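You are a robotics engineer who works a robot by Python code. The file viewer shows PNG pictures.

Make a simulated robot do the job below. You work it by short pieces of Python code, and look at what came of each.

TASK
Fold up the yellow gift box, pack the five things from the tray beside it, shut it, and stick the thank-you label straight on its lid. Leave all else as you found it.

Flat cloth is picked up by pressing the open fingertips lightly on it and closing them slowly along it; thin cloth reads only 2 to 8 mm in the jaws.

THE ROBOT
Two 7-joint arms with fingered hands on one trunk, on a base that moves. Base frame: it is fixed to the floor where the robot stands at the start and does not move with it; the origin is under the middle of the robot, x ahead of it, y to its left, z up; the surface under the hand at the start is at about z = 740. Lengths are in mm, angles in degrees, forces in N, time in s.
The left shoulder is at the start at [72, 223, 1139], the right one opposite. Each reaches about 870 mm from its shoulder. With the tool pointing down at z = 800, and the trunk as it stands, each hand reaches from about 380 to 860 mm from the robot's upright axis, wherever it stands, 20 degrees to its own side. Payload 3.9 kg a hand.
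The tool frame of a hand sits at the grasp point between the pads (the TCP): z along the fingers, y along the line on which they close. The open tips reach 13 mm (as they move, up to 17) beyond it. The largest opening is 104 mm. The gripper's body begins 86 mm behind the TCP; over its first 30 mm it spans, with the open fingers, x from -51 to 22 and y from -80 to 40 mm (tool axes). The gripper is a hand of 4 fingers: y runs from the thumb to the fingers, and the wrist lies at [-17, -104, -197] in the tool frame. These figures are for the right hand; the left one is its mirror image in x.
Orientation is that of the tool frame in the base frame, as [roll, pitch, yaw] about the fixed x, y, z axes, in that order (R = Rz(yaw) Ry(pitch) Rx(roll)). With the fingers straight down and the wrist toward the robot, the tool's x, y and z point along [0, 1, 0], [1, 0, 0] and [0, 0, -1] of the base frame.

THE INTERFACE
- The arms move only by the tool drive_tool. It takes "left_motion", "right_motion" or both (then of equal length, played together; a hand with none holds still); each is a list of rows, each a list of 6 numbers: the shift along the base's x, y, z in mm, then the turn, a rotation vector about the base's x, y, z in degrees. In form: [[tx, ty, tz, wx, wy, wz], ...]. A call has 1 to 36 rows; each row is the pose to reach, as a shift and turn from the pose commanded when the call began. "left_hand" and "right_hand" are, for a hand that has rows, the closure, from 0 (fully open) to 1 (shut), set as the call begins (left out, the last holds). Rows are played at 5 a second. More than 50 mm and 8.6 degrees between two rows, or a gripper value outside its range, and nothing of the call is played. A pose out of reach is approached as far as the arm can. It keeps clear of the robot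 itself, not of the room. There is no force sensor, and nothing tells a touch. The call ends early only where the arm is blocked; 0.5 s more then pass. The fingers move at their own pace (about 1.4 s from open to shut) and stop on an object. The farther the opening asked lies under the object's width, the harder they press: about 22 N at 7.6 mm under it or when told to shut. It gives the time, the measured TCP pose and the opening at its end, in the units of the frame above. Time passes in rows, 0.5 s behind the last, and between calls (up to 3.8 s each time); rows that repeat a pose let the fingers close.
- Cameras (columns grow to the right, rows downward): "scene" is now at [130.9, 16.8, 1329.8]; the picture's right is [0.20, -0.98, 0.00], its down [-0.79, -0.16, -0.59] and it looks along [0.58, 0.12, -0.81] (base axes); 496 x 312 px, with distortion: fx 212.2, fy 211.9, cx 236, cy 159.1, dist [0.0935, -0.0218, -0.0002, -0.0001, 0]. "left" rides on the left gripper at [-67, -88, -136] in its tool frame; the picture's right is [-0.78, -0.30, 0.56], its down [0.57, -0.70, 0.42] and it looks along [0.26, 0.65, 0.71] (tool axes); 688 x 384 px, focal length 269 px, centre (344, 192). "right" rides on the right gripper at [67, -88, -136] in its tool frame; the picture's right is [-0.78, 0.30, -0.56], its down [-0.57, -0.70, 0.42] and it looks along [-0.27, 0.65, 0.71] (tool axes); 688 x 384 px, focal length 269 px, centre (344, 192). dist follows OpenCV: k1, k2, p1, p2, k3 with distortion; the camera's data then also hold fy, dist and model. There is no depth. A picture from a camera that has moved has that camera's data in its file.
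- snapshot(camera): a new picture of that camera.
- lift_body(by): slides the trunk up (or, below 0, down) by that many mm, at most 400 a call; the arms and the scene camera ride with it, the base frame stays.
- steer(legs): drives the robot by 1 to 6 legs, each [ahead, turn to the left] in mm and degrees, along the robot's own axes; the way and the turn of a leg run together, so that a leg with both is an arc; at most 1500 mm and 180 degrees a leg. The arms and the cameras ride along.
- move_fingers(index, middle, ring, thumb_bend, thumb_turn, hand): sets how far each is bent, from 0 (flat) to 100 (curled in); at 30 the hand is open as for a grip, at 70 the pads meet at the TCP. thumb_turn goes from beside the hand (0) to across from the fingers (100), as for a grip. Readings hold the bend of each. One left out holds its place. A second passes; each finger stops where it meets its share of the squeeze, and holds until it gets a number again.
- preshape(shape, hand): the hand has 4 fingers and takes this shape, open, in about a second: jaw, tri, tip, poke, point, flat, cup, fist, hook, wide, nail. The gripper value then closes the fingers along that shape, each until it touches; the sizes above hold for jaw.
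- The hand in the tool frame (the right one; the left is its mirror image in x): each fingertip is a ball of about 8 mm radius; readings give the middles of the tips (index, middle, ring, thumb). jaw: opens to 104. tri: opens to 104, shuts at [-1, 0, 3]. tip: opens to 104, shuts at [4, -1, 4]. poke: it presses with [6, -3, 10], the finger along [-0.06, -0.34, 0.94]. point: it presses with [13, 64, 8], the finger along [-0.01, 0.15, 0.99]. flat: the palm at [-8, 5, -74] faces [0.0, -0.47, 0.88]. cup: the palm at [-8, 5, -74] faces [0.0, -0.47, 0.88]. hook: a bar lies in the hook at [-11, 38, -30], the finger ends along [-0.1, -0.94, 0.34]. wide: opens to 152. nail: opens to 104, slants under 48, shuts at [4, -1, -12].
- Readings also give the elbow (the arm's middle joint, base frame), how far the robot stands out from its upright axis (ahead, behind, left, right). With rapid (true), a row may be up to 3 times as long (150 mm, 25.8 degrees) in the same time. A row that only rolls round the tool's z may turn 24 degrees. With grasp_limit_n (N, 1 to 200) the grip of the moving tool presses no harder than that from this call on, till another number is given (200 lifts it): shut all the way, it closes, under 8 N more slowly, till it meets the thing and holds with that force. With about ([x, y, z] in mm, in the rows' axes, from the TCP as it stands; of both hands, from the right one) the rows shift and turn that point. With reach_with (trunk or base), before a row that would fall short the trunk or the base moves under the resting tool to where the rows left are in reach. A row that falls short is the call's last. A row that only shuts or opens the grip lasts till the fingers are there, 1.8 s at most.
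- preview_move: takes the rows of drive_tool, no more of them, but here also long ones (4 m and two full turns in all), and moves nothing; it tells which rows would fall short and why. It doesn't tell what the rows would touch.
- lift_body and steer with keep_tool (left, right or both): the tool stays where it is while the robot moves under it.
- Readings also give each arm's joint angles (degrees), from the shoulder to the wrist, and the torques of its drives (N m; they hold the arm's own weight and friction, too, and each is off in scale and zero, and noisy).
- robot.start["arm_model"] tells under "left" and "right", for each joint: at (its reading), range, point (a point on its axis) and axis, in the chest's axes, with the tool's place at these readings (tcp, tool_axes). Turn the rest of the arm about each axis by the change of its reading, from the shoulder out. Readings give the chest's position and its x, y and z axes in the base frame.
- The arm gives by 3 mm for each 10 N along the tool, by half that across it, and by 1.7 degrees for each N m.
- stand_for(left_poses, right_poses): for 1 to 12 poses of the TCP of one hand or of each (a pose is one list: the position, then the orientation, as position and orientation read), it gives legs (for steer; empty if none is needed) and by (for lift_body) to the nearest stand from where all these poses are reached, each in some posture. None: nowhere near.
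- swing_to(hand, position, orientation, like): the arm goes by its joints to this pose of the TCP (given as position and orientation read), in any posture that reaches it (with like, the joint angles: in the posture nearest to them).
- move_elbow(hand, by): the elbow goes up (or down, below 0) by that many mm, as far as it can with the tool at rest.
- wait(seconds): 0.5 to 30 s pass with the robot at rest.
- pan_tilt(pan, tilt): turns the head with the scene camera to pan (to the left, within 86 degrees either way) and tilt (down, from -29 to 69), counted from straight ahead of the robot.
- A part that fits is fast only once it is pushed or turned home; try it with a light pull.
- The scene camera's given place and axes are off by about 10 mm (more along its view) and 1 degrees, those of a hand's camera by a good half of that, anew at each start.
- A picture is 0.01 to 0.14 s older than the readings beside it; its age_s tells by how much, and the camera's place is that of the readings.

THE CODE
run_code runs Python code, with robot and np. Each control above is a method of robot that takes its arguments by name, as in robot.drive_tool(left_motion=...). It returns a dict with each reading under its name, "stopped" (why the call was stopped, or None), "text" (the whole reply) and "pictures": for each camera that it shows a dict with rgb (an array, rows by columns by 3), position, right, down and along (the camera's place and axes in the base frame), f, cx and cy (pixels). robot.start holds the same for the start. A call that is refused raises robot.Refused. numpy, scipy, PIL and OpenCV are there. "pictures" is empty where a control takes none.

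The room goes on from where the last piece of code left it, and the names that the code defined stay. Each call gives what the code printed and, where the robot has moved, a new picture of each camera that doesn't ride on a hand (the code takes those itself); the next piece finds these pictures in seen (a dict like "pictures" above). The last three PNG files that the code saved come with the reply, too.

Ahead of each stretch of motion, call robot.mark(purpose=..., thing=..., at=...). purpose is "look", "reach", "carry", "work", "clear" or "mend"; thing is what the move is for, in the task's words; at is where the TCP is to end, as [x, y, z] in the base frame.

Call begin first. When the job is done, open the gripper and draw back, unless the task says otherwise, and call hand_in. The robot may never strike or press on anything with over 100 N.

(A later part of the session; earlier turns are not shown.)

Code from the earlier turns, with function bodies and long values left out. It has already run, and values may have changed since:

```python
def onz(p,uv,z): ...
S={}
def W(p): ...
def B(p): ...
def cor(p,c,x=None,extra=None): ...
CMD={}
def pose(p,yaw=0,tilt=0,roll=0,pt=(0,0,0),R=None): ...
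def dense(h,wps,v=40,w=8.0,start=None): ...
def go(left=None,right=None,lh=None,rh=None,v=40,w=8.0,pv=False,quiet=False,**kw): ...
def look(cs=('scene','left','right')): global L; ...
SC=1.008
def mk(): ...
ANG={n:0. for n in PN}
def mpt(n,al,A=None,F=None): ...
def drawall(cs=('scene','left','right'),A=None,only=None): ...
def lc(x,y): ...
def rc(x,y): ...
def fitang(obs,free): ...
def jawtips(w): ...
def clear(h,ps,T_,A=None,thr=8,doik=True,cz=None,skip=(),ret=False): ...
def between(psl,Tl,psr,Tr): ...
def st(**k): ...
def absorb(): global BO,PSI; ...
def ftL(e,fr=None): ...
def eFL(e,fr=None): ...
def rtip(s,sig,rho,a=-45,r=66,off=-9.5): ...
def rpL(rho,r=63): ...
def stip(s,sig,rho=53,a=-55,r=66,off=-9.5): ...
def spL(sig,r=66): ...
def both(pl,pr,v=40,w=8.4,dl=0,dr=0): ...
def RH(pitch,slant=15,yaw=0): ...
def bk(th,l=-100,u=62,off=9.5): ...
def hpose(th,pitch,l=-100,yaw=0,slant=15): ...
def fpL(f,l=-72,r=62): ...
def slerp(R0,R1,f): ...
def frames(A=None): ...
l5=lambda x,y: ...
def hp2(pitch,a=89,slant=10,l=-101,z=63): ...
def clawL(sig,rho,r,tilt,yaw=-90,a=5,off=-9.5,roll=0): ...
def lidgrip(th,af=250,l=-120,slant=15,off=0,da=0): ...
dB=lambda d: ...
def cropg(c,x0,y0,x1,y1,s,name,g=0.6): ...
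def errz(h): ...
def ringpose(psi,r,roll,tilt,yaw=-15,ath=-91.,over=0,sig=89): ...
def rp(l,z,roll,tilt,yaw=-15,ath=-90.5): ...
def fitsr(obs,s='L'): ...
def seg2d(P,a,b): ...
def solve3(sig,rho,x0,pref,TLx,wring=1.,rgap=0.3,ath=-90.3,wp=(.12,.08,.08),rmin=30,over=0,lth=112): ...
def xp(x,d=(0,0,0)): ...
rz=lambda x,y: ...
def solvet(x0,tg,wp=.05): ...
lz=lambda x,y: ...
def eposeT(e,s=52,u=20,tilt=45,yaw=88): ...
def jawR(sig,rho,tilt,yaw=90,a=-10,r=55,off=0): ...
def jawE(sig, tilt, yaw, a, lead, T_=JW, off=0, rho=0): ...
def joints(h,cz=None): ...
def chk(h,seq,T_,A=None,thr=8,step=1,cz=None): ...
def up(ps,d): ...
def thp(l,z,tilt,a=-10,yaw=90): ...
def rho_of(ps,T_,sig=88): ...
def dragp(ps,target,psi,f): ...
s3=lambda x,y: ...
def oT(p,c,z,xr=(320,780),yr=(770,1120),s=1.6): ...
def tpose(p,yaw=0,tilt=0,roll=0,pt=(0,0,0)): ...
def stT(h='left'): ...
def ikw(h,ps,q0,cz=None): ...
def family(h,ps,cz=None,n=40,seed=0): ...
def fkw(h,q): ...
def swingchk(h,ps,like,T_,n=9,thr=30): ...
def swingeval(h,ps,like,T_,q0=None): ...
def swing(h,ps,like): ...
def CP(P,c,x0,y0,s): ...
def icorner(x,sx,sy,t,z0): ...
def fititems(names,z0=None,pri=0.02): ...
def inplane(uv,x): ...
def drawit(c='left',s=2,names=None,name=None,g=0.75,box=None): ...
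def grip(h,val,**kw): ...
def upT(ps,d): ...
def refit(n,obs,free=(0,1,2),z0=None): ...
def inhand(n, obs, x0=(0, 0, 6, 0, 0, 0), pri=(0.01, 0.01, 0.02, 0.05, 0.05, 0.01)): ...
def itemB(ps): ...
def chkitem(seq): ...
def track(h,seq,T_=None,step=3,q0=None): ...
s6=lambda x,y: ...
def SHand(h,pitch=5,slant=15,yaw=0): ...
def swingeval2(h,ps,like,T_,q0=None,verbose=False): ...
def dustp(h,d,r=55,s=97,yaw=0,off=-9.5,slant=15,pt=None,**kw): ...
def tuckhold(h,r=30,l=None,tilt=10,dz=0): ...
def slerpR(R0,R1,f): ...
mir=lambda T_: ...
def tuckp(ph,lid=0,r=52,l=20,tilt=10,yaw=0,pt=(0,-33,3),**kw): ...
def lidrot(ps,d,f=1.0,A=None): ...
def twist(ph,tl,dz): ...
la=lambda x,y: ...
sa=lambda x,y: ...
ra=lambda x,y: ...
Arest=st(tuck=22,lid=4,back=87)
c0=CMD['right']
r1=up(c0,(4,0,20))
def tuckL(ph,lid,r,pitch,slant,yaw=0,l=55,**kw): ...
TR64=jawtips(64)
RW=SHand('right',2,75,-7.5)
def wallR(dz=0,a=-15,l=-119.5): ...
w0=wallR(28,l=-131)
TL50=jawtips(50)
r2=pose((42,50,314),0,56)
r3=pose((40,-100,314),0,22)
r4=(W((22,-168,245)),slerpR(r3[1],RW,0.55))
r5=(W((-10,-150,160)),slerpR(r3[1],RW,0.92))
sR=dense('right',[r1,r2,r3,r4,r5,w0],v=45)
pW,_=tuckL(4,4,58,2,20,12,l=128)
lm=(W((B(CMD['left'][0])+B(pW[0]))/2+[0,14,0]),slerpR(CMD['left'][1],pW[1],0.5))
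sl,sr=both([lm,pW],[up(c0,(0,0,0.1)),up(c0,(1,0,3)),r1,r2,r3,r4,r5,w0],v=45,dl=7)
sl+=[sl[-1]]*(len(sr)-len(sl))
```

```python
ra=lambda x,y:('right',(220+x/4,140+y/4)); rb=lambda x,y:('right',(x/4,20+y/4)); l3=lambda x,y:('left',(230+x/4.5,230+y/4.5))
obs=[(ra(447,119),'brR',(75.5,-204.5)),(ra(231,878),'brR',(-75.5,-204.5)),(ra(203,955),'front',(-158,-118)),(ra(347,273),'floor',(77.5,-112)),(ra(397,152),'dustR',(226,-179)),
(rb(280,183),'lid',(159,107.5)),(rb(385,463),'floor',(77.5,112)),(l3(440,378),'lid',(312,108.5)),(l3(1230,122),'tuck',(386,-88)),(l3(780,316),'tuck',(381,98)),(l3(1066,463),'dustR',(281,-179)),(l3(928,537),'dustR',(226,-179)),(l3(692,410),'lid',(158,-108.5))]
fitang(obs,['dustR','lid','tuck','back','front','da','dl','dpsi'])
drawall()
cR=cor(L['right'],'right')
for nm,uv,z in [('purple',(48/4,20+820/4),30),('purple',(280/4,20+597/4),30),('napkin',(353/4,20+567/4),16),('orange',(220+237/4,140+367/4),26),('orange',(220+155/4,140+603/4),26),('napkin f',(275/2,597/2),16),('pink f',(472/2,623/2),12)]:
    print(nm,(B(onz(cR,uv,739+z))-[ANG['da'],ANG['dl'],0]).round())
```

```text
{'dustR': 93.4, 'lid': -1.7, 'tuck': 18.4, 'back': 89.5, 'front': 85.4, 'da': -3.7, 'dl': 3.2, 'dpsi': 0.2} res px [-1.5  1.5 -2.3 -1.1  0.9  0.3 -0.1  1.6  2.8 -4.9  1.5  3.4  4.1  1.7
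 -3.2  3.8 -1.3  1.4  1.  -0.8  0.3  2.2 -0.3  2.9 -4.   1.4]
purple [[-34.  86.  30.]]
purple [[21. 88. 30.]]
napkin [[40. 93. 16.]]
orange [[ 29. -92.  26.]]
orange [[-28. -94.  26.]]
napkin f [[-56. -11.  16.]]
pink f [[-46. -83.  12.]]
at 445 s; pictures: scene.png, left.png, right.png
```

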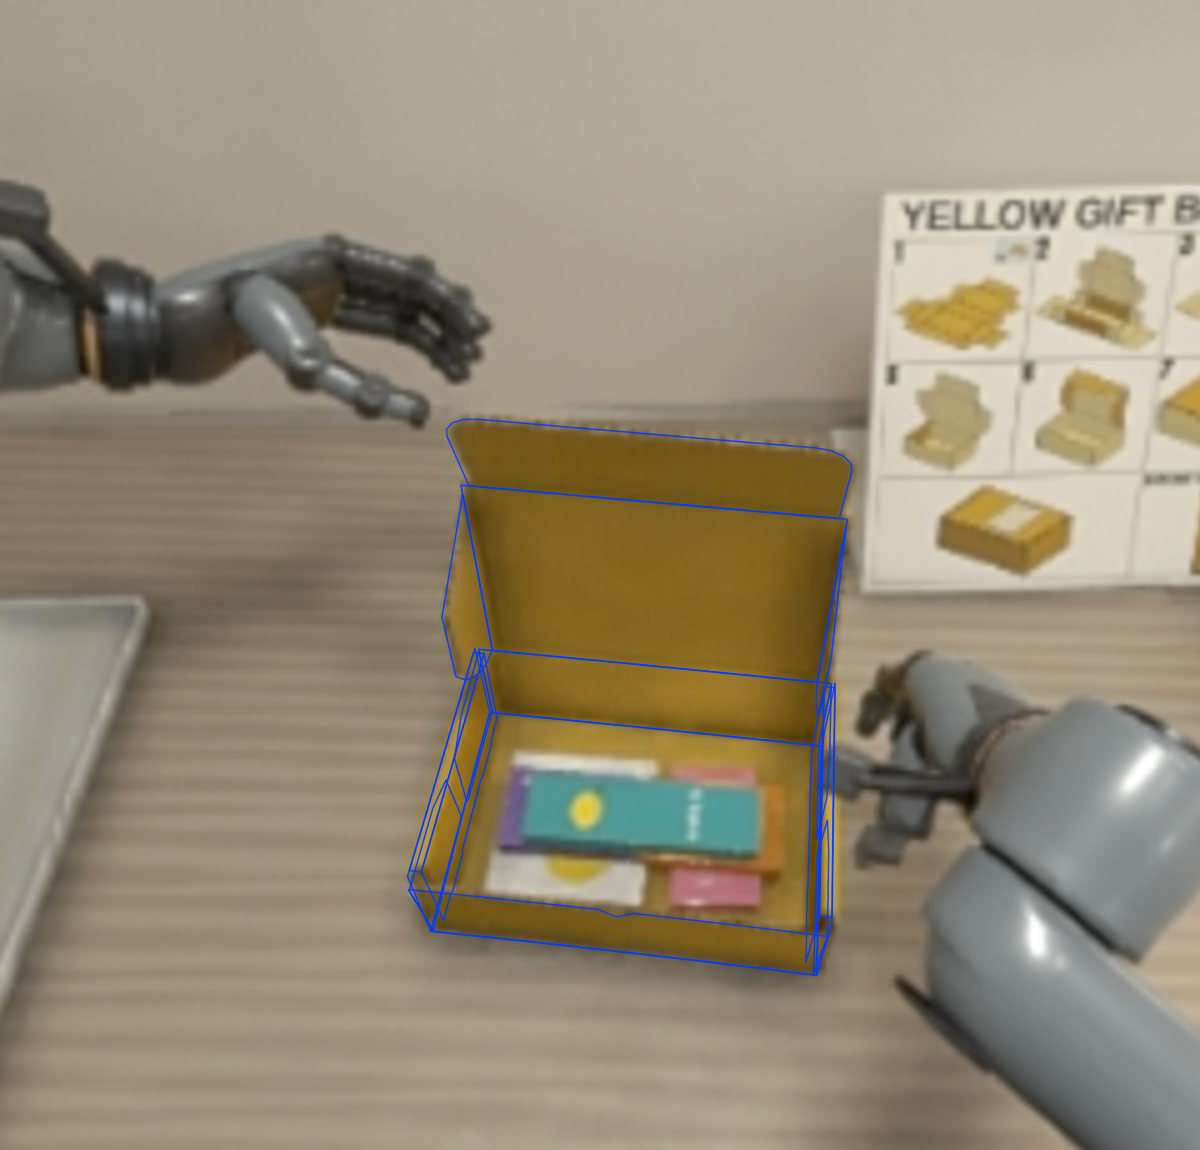

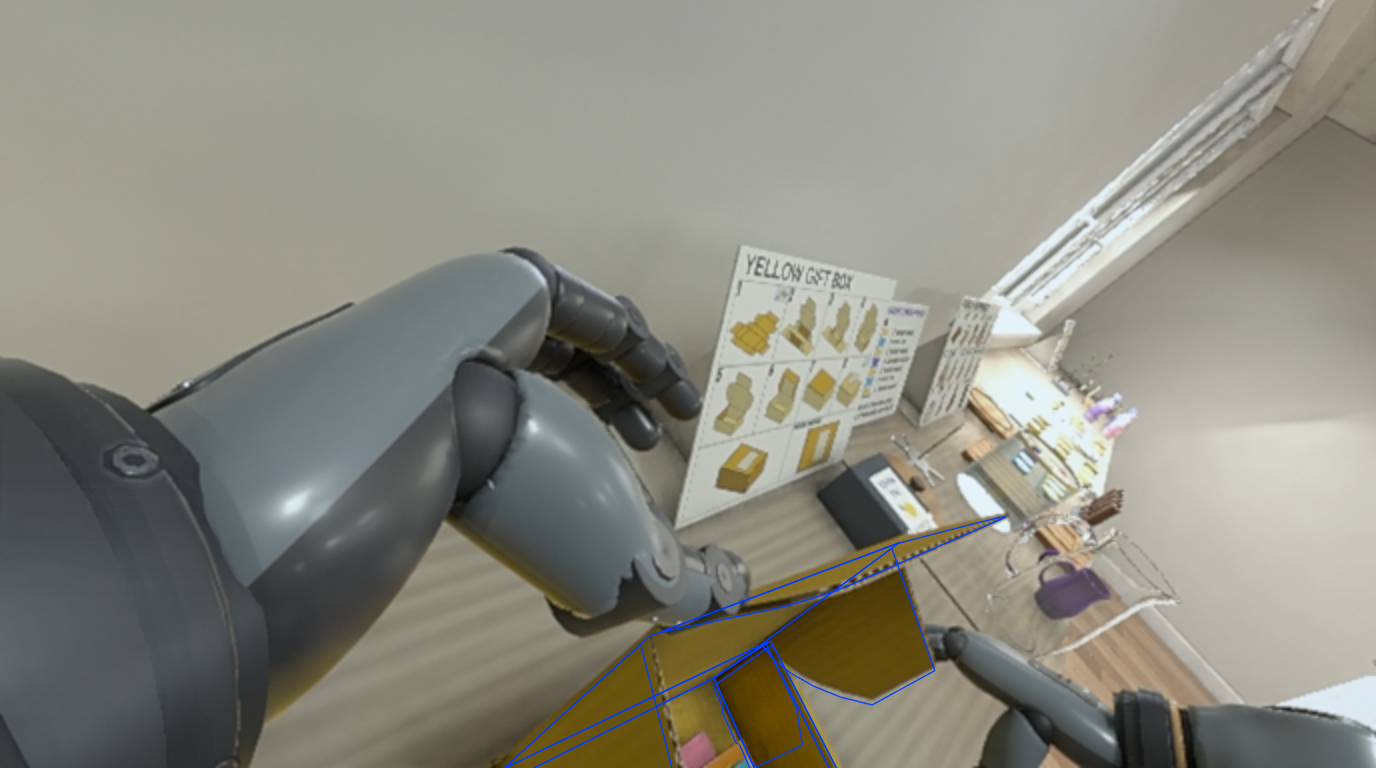

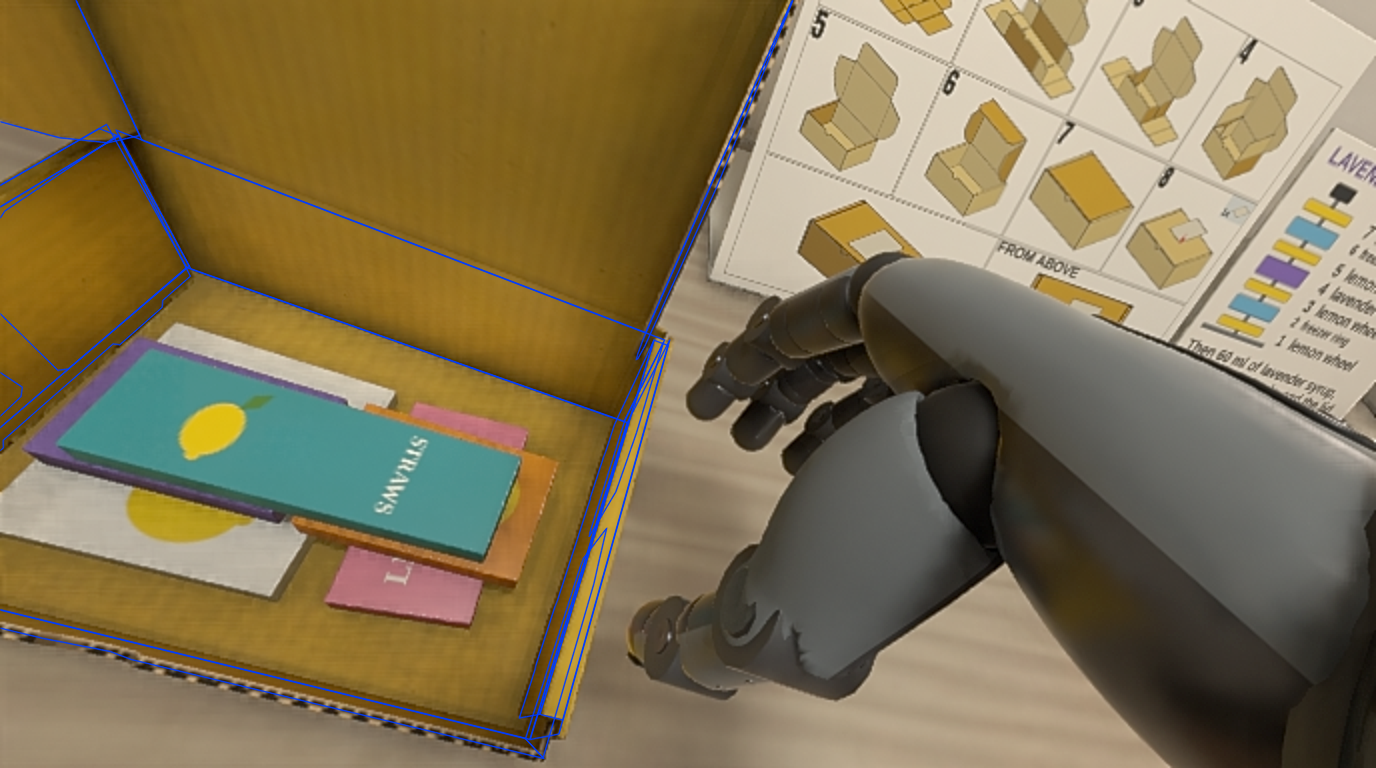

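```python
ANG.update(da=-3.,dl=2.5,back=88.5,lid=0.,tuck=18.,dustR=94.); absorb()
fR=np.array(S['right_fingertips']); ptW=(fR[0]+fR[3])/2; RW=SHand('right',1.3,75,-7.3); print(B(fR[[0,3]]@RW.T+wallR()[0]).round(1))
ptT=np.array(S['left_fingertips'][3]); TL50=np.array(mir(S['left_fingertips'])); print(TL50)
pA,_=tuckL(2,0,56,2,20,12); pA0,_=tuckL(2,0,56,2,20,12,l=110)
sl,sr=both([pA0,pA],[(*wallR(10,l=-120),30),(*wallR(2),8),(*wallR(-2),4),(*wallR(-4.5),3)],v=28)
chk('left',sl,TL50,thr=8)
robot.mark(purpose='reach',thing='right wall and tuck of the gift box',at=wallR(-4)[0].tolist())
go(left=sl,right=sr,v=50,w=8.55)
look(['scene','left','right']); drawall()
```

```text
box T [538.4 426.5 739. ] -8.4
[[  24.7 -119.6   92.5]
 [ -54.7 -119.4   92.5]]
[[ 10.1  32.6   3.8]
 [-11.4  32.5   4.5]
 [-32.   33.2   1.8]
 [ -0.5 -34.    3.2]]
t 447.4 rows 5 chest z 1217.7
 left B=[128.7  51.2 292.2] err=[ 0.1  0.  -1. ] rot=[0.2 0.  0. ] w=49.6 wide bend=[51.0, 51.0, 51.0, 51.0, 100.0]
   q=[26.8, 19.7, -4.9, 96.1, 81.7, -71.3, 29.5] tq=[15.22, 4.41, 4.44, 7.8, 0.65, 0.59, -0.18]
   tipsB=[[159.4, 37.4, 299.2], [160.0, 44.2, 278.8], [162.0, 53.7, 260.4], [94.8, 55.4, 291.9]]
 right B=[ -15.1 -125.4   95.6] err=[ 0.2 -0.2  6.1] rot=[0.4 0.2 0.3] w=64.9 jaw bend=[45.0, 45.0, 45.0, 45.0, 99.0]
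   q=[-8.6, 32.3, -40.8, 129.2, -8.4, -72.6, 71.3] tq=[2.04, 1.44, 0.17, 2.97, 0.04, -0.07, -0.36]
   tipsB=[[24.9, -119.7, 93.9], [23.1, -139.3, 87.8], [21.1, -161.6, 86.1], [-55.9, -119.7, 93.8]]
at 447 s; pictures: scene, scene.png, left.png, right.png
```

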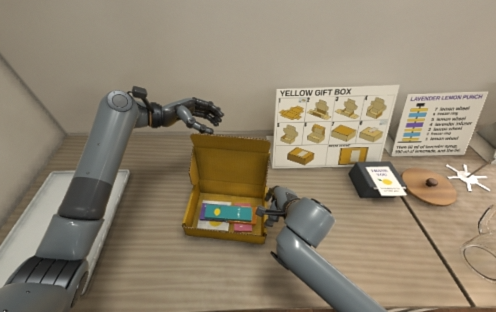

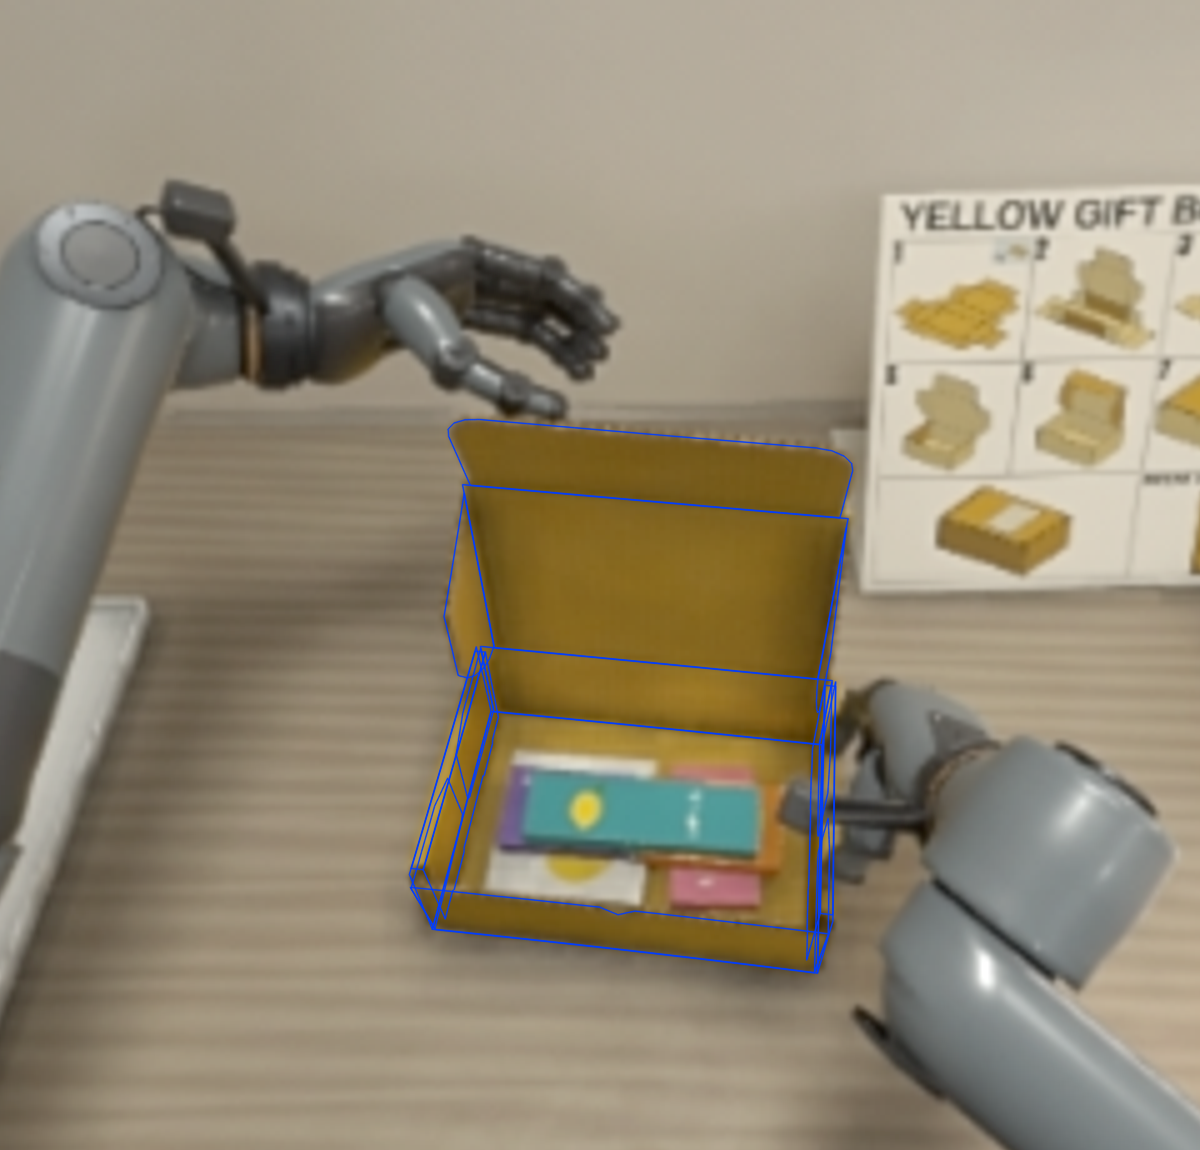

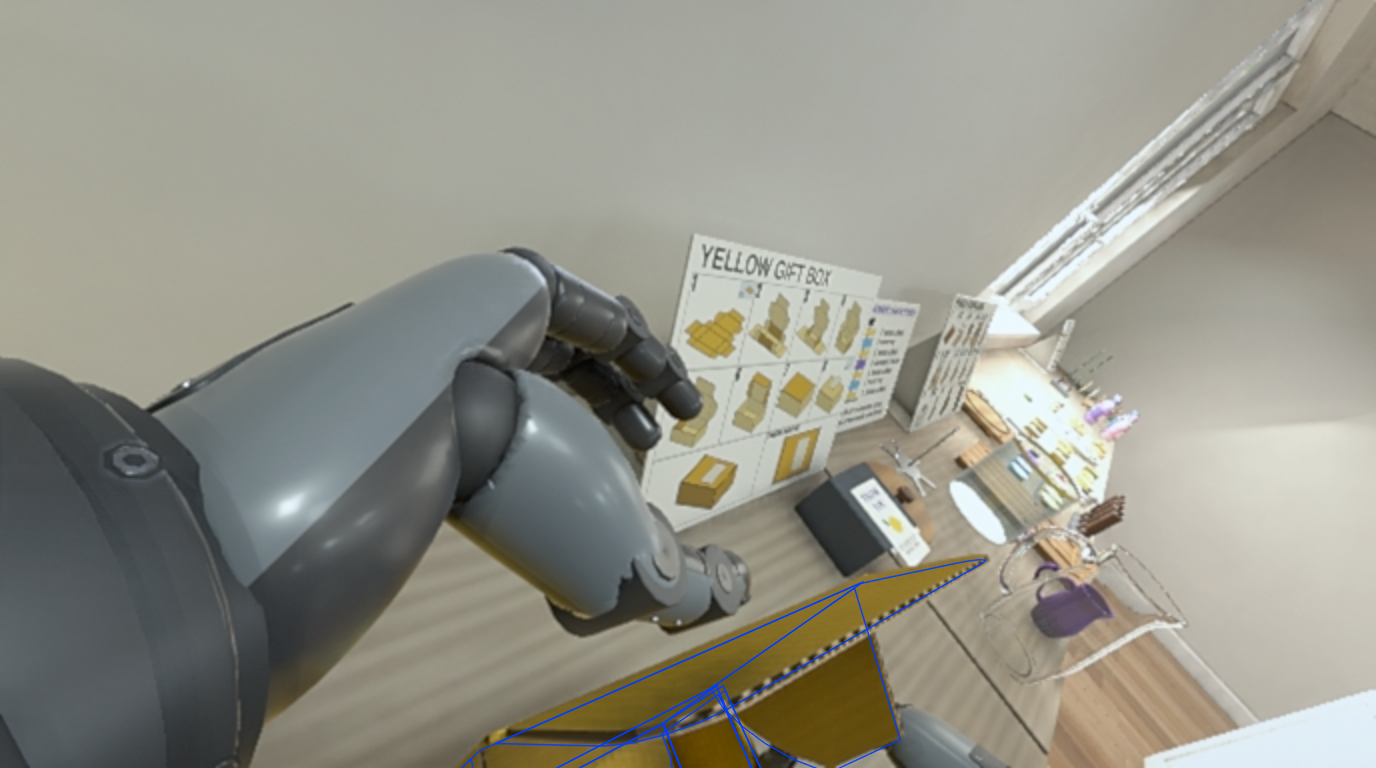

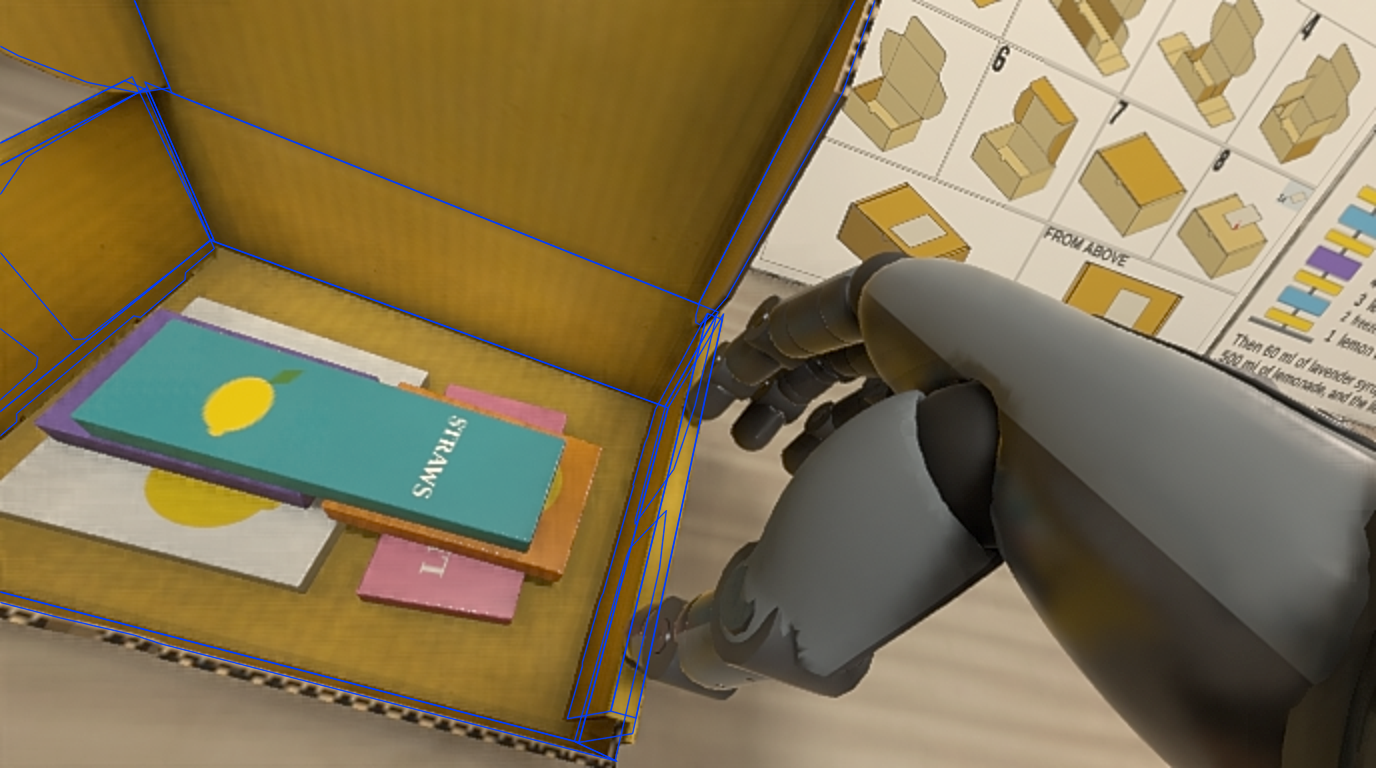

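```python
from scipy.optimize import brentq
def fingap(ps,A):
    P=B(np.array(S['left_fingertips'])[:3]@ps[1].T+ps[0]); R,t=frames(A)['lid']; Y=(P-t)@R
    return -Y[:,2]-9.5, Y[:,0]/SC-158
def lidL(ph,lid,pitch,slant,yaw=0,gap=0.,**kw):
    r=brentq(lambda r:fingap(*tuckL(ph,lid,r,pitch,slant,yaw,**kw))[0].min()-gap,10,90); ps,A=tuckL(ph,lid,r,pitch,slant,yaw,**kw); return ps,A,r
for a_ in [(101,3,1,26),(102,15,-8,30),(102,30,-18,35),(103,45,-29,40),(103,55,-37,44),(103,63,-43,46),(103,68,-47,47)]:
    ps,A,r=lidL(*a_); g,s=fingap(ps,A); tip=mpt('tuck',(387,0),A)
    print(a_,round(r,1),g.round(1),s.round(),'tuck tip',tip.round(),clear('left',ps,TL50,A,thr=5,doik=False,skip=('lid',)))
print(mpt('front',(-158,0)).round(1))
sw=[tuckL(ph,ld,r,2-ph/100,sl_,yw)[0] for ph,ld,r,sl_,yw in [(20,0,56,20,12),(32,1,56,21,10),(45,2,56,22,7),(60,3,56,23,5),(75,3,56,24,3),(89,3,55,25,1)]]+[lidL(101,3,1,26,gap=1)[0]]
robot.mark(purpose='work',thing='tuck of the gift box lid',at=sw[-1][0].tolist())
go(left=sw,v=30)
look(['scene','left','right']); drawall(A=st(tuck=101,lid=3))
```

```text
(101, 3, 1, 26) 55.2 [ 1.   0.1 -0. ] [159. 140. 122.] tuck tip [  4.   0. 220.] tuck-thumbT:0 tuck-indexT:2
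(102, 15, -8, 30) 53.6 [ 2.8  0.9 -0. ] [155. 136. 119.] tuck tip [-23.   0. 200.] tuck-thumbT:0 tuck+indexT:3
(102, 30, -18, 35) 50.8 [5.5 2.1 0. ] [149. 131. 116.] tuck tip [-50.   0. 168.] tuck-thumbT:-0
(103, 45, -29, 40) 48.5 [ 7.2  2.8 -0. ] [143. 127. 113.] tuck tip [-67.   0. 131.] tuck-thumbT:0
(103, 55, -37, 44) 47.5 [7.6 3.  0. ] [141. 125. 113.] tuck tip [-73.   0. 104.] tuck-thumbT:-0
(103, 63, -43, 46) 46.3 [8.3 3.3 0. ] [138. 124. 112.] tuck tip [-75.   0.  82.] tuck-thumbT:0
(103, 68, -47, 47) 45.7 [ 8.5  3.4 -0. ] [137. 123. 112.] tuck tip [-74.   0.  69.] tuck-thumbT:-0
[-86.    0.   80.9]
t 449.3 rows 7 chest z 1217.7
 left B=[ 56.3  57.2 236. ] err=[ 0.  -0.9  1. ] rot=[ 0.2  0.2 -0.3] w=49.8 wide bend=[51.0, 51.0, 51.0, 51.0, 100.0]
   q=[4.5, 20.4, -8.7, 118.6, 65.1, -61.7, 35.7] tq=[9.02, 3.75, 3.42, 6.73, 0.06, 0.19, -0.36]
   tipsB=[[89.0, 49.2, 242.7], [88.6, 58.1, 223.1], [88.9, 69.6, 205.8], [22.2, 54.3, 235.9]]
 right B=[ -15.5 -125.3   95.9] err=[-0.2 -0.2  6.4] rot=[0.6 0.4 0.3] w=64.9 jaw bend=[46.0, 46.0, 45.0, 44.0, 99.0]
   q=[-8.5, 32.3, -40.7, 129.2, -8.2, -72.7, 71.2] tq=[2.12, 1.25, 0.12, 2.82, -0.13, 0.0, -0.34]
   tipsB=[[24.4, -119.6, 94.1], [21.8, -140.9, 89.4], [20.7, -161.5, 86.2], [-56.4, -119.7, 94.2]]
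at 449 s; pictures: scene, scene.png, left.png, right.png
```

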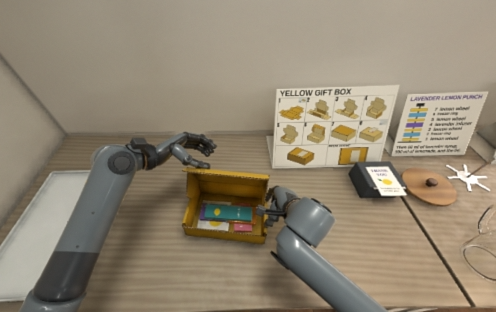

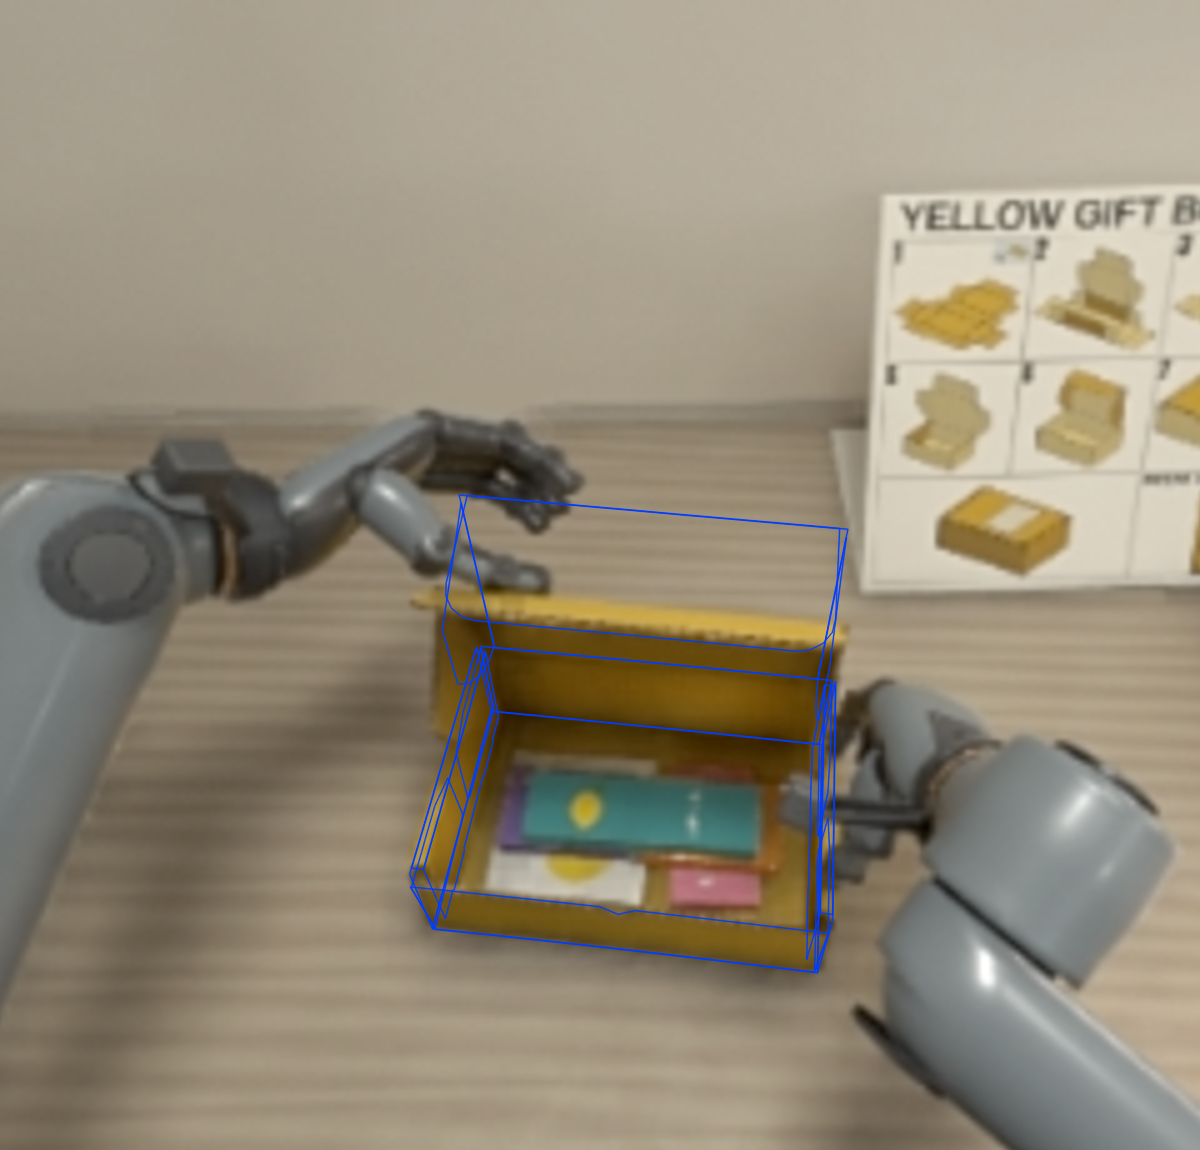

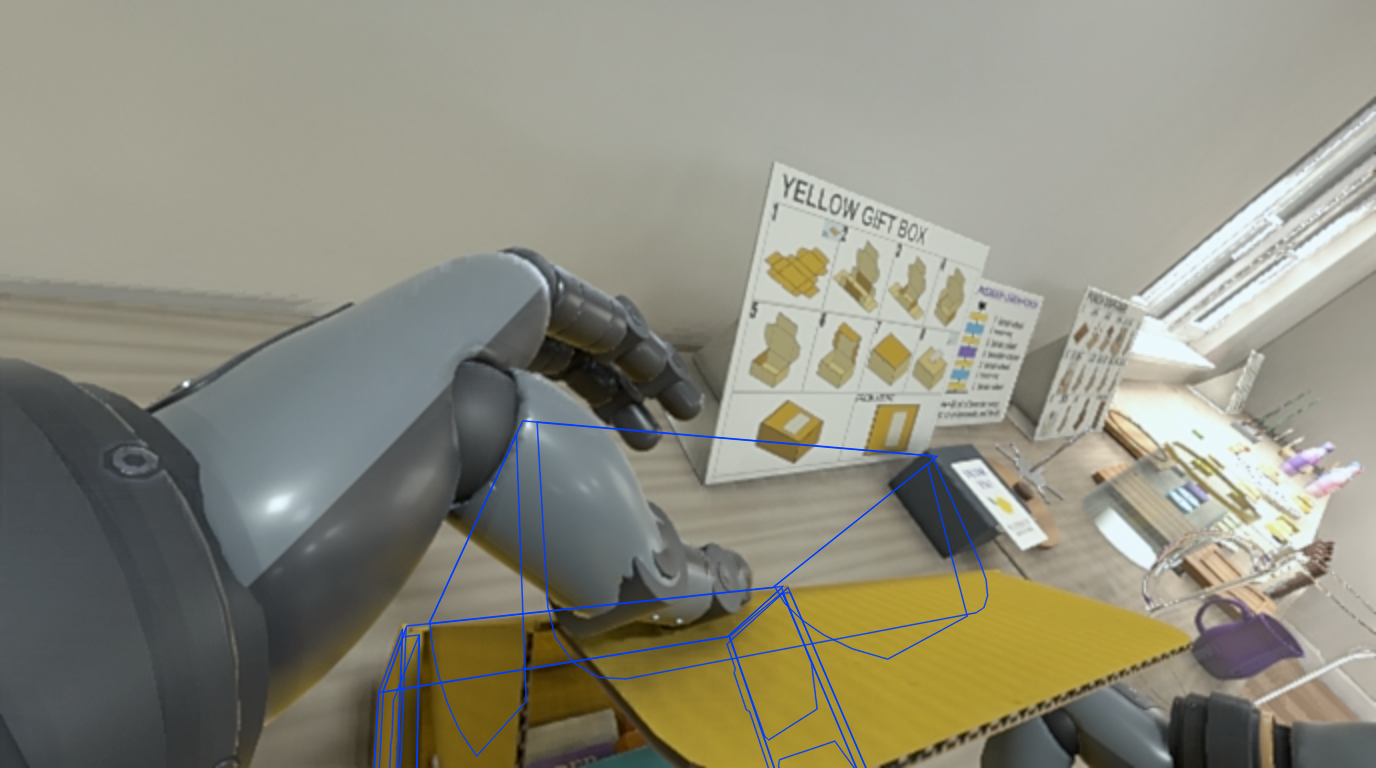

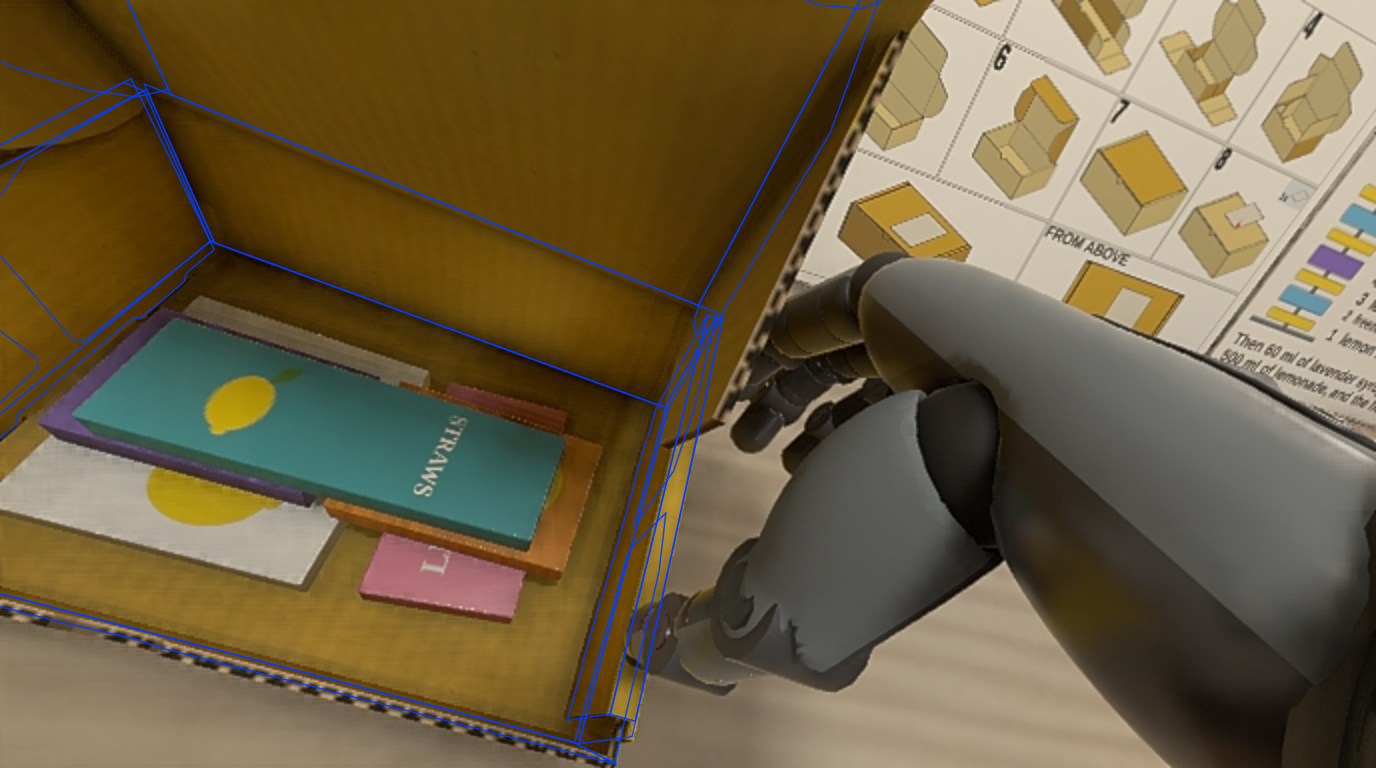

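```python
ANG.update(lid=27.,tuck=28.)
obs=[(lc(553,625),'lid',(312,108.5)),(lc(997,571),'lid',(312,-108.5)),(lc(1190,641),'tuck',(384,-95)),(lc(665,758),'tuck',(367,104)),(rc(720,423),'dustR',(281,-179)),(rc(665,445),'dustR',(226,-179)),(lc(415,627),'back',(158,118)),(rc(168,95),'lid',(159,107.5))]
fitang(obs,['dustR','lid','tuck','back'])
drawall()
```

```text
{'dustR': 93.9, 'lid': 21.6, 'tuck': 21.2, 'back': 91.2} res px [-10.    3.3  -1.9   1.7  -1.9   0.3  -5.5  -0.8   0.7  -1.7  -0.1   0.6
  -4.4   3.4  -2.2   1.4]
at 449 s; pictures: scene.png, left.png, right.png
```

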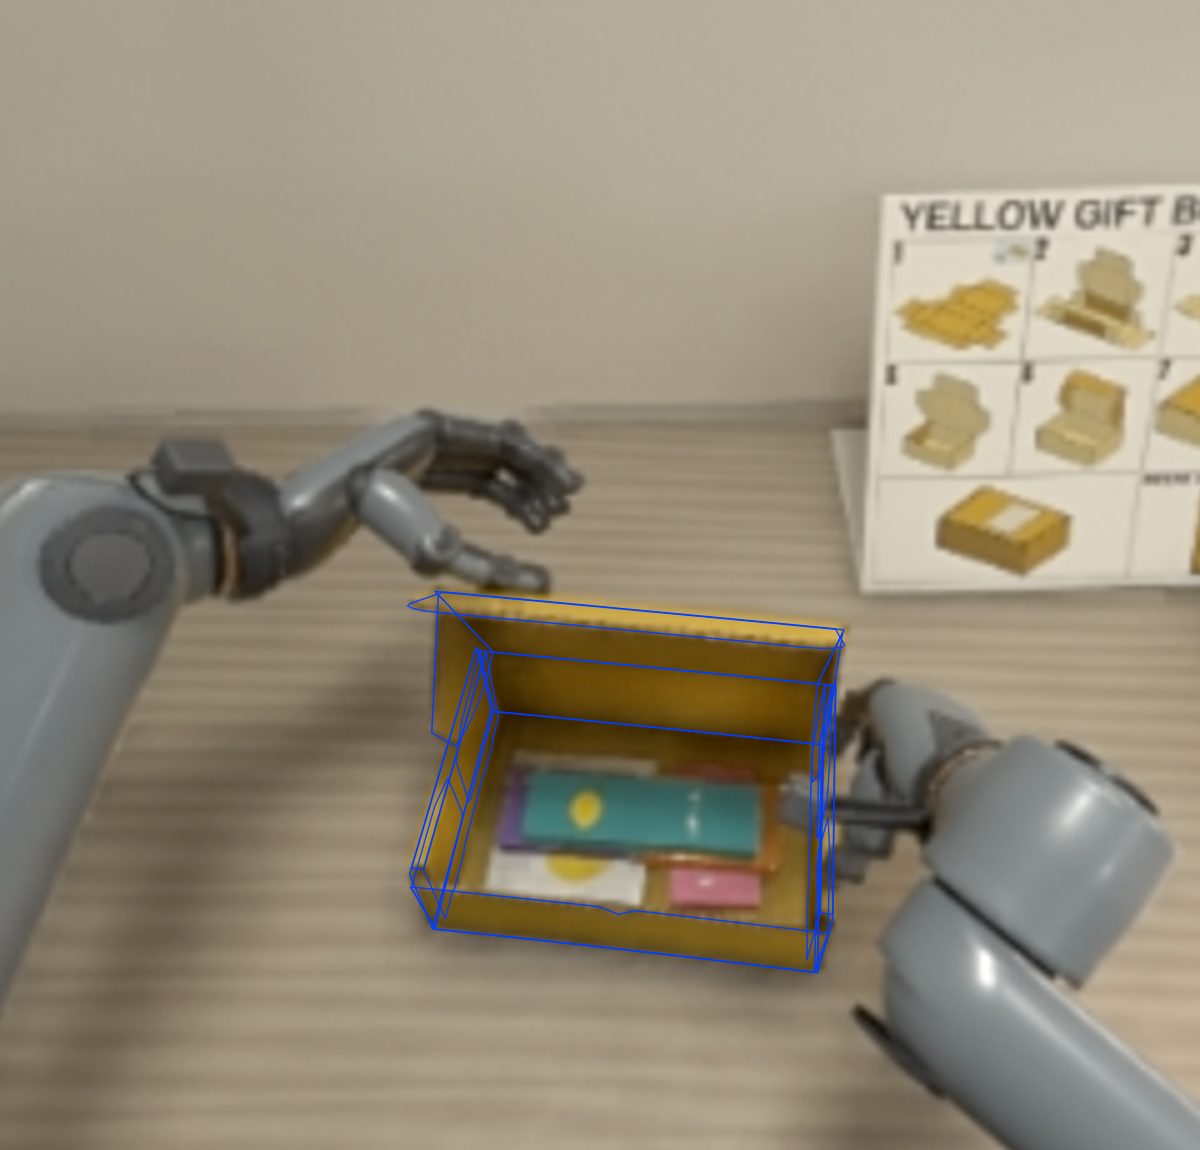

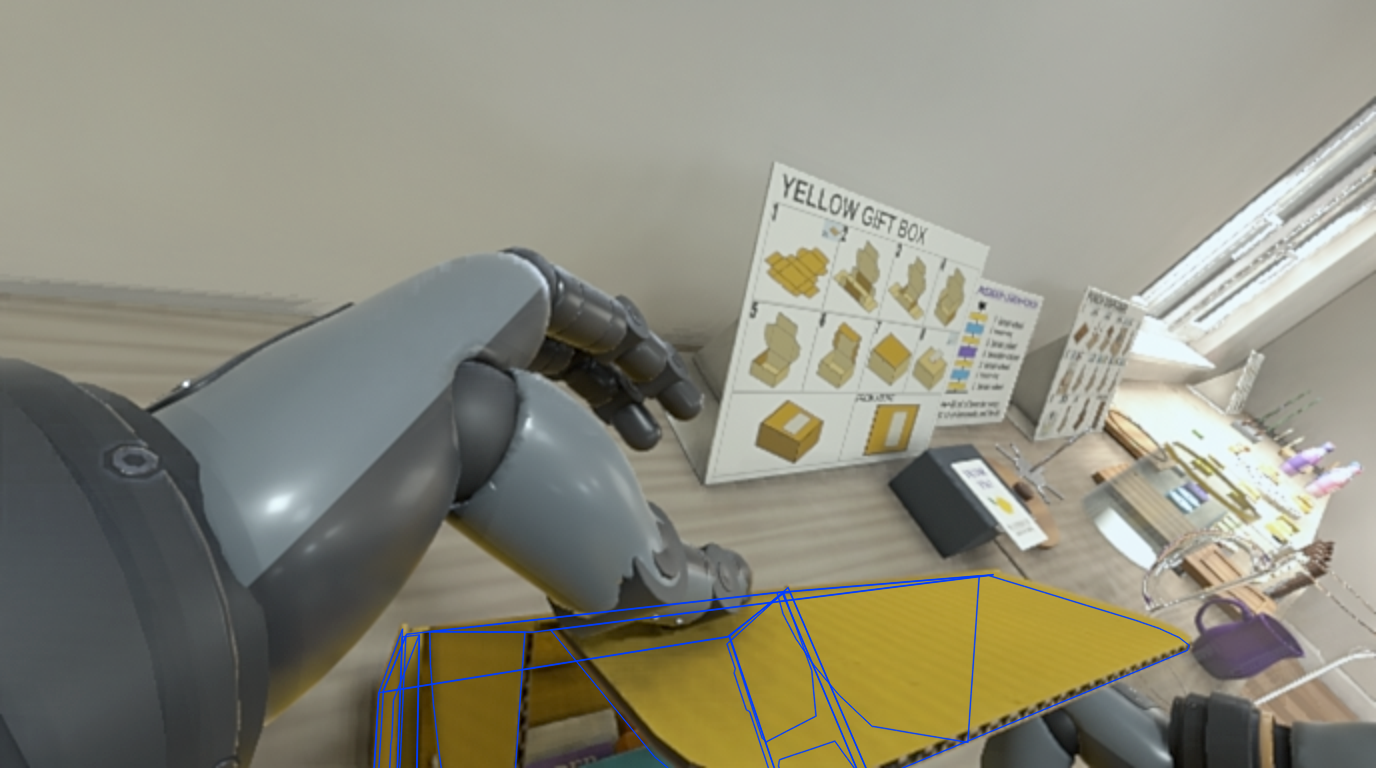

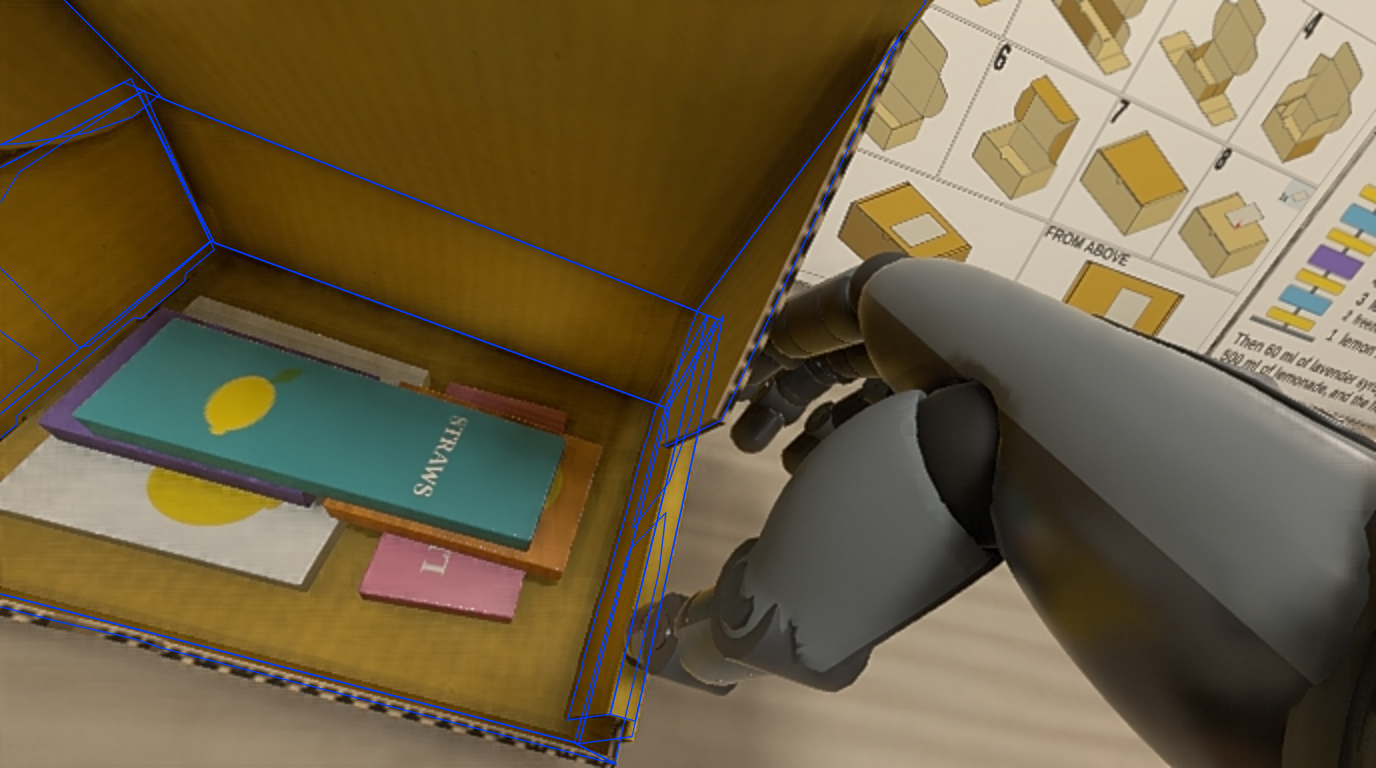

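```python
RL=SHand('left',0,26,2); pt70=np.array([-0.2,-43.5,3.])
def thL(p,R=None,pt=None): return pose(p,R=RL if R is None else R,pt=pt70 if pt is None else pt)
for ld in (3,8,13): print(ld,mpt('tuck',(387,55),st(lid=ld,tuck=18,back=89.5)).round(),mpt('tuck',(312,55),st(lid=ld,tuck=18,back=89.5)).round())
pth=[thL((42,55,248),pt=(0,-37,3)),thL((62,55,268),pt=(0,-42,3)),thL((64,55,298)),thL((50,55,322)),thL((26,55,331))]
chk('left',dense('left',pth,v=30)[2:],jawtips(70),st(lid=5,tuck=18,back=89.5),thr=8)
robot.mark(purpose='mend',thing='tuck of the gift box lid',at=pth[-1][0].tolist())
go(left=pth,v=36,lh=0.54)
look(['scene','left','right']); ANG.update(lid=9.,tuck=18.,back=89.5); drawall()
```

```text
3 [ 47.  55. 307.] [ 74.  55. 236.]
8 [ 28.  55. 303.] [ 60.  55. 235.]
13 [  8.  55. 298.] [ 47.  55. 233.]
  left 0 [104.  56. 269.] tuck-thumbP:-5 tuck-thumbT:-5
  left 1 [106.  56. 284.] tuck-thumbP:3 tuck-thumbT:3
t 450.9 rows 5 chest z 1217.7
 left B=[ 71.5  55.8 330.3] err=[ 2.  -0.5 -1.8] rot=[0.2 0.1 0.3] w=71.4 wide bend=[43.0, 43.0, 43.0, 42.0, 99.0]
   q=[14.7, 23.0, -5.8, 122.0, 66.3, -68.4, 46.5] tq=[11.78, 4.51, 5.04, 6.7, 0.13, 0.72, -0.21]
   tipsB=[[113.6, 46.0, 338.4], [114.1, 55.6, 318.7], [114.5, 68.5, 300.0], [27.9, 54.4, 328.9]]
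 right B=[ -15.2 -125.2   95.7] err=[ 0.1 -0.1  6.2] rot=[0.5 0.2 0.4] w=62.6 jaw bend=[47.0, 46.0, 45.0, 45.0, 99.0]
   q=[-8.6, 32.3, -40.8, 129.2, -8.5, -72.5, 71.3] tq=[2.23, 1.25, 0.38, 2.66, -0.2, 0.09, -0.28]
   tipsB=[[23.0, -118.6, 93.7], [22.1, -140.8, 89.3], [21.0, -161.3, 86.2], [-56.1, -119.6, 93.9]]
at 451 s; pictures: scene, scene.png, left.png, right.png
```

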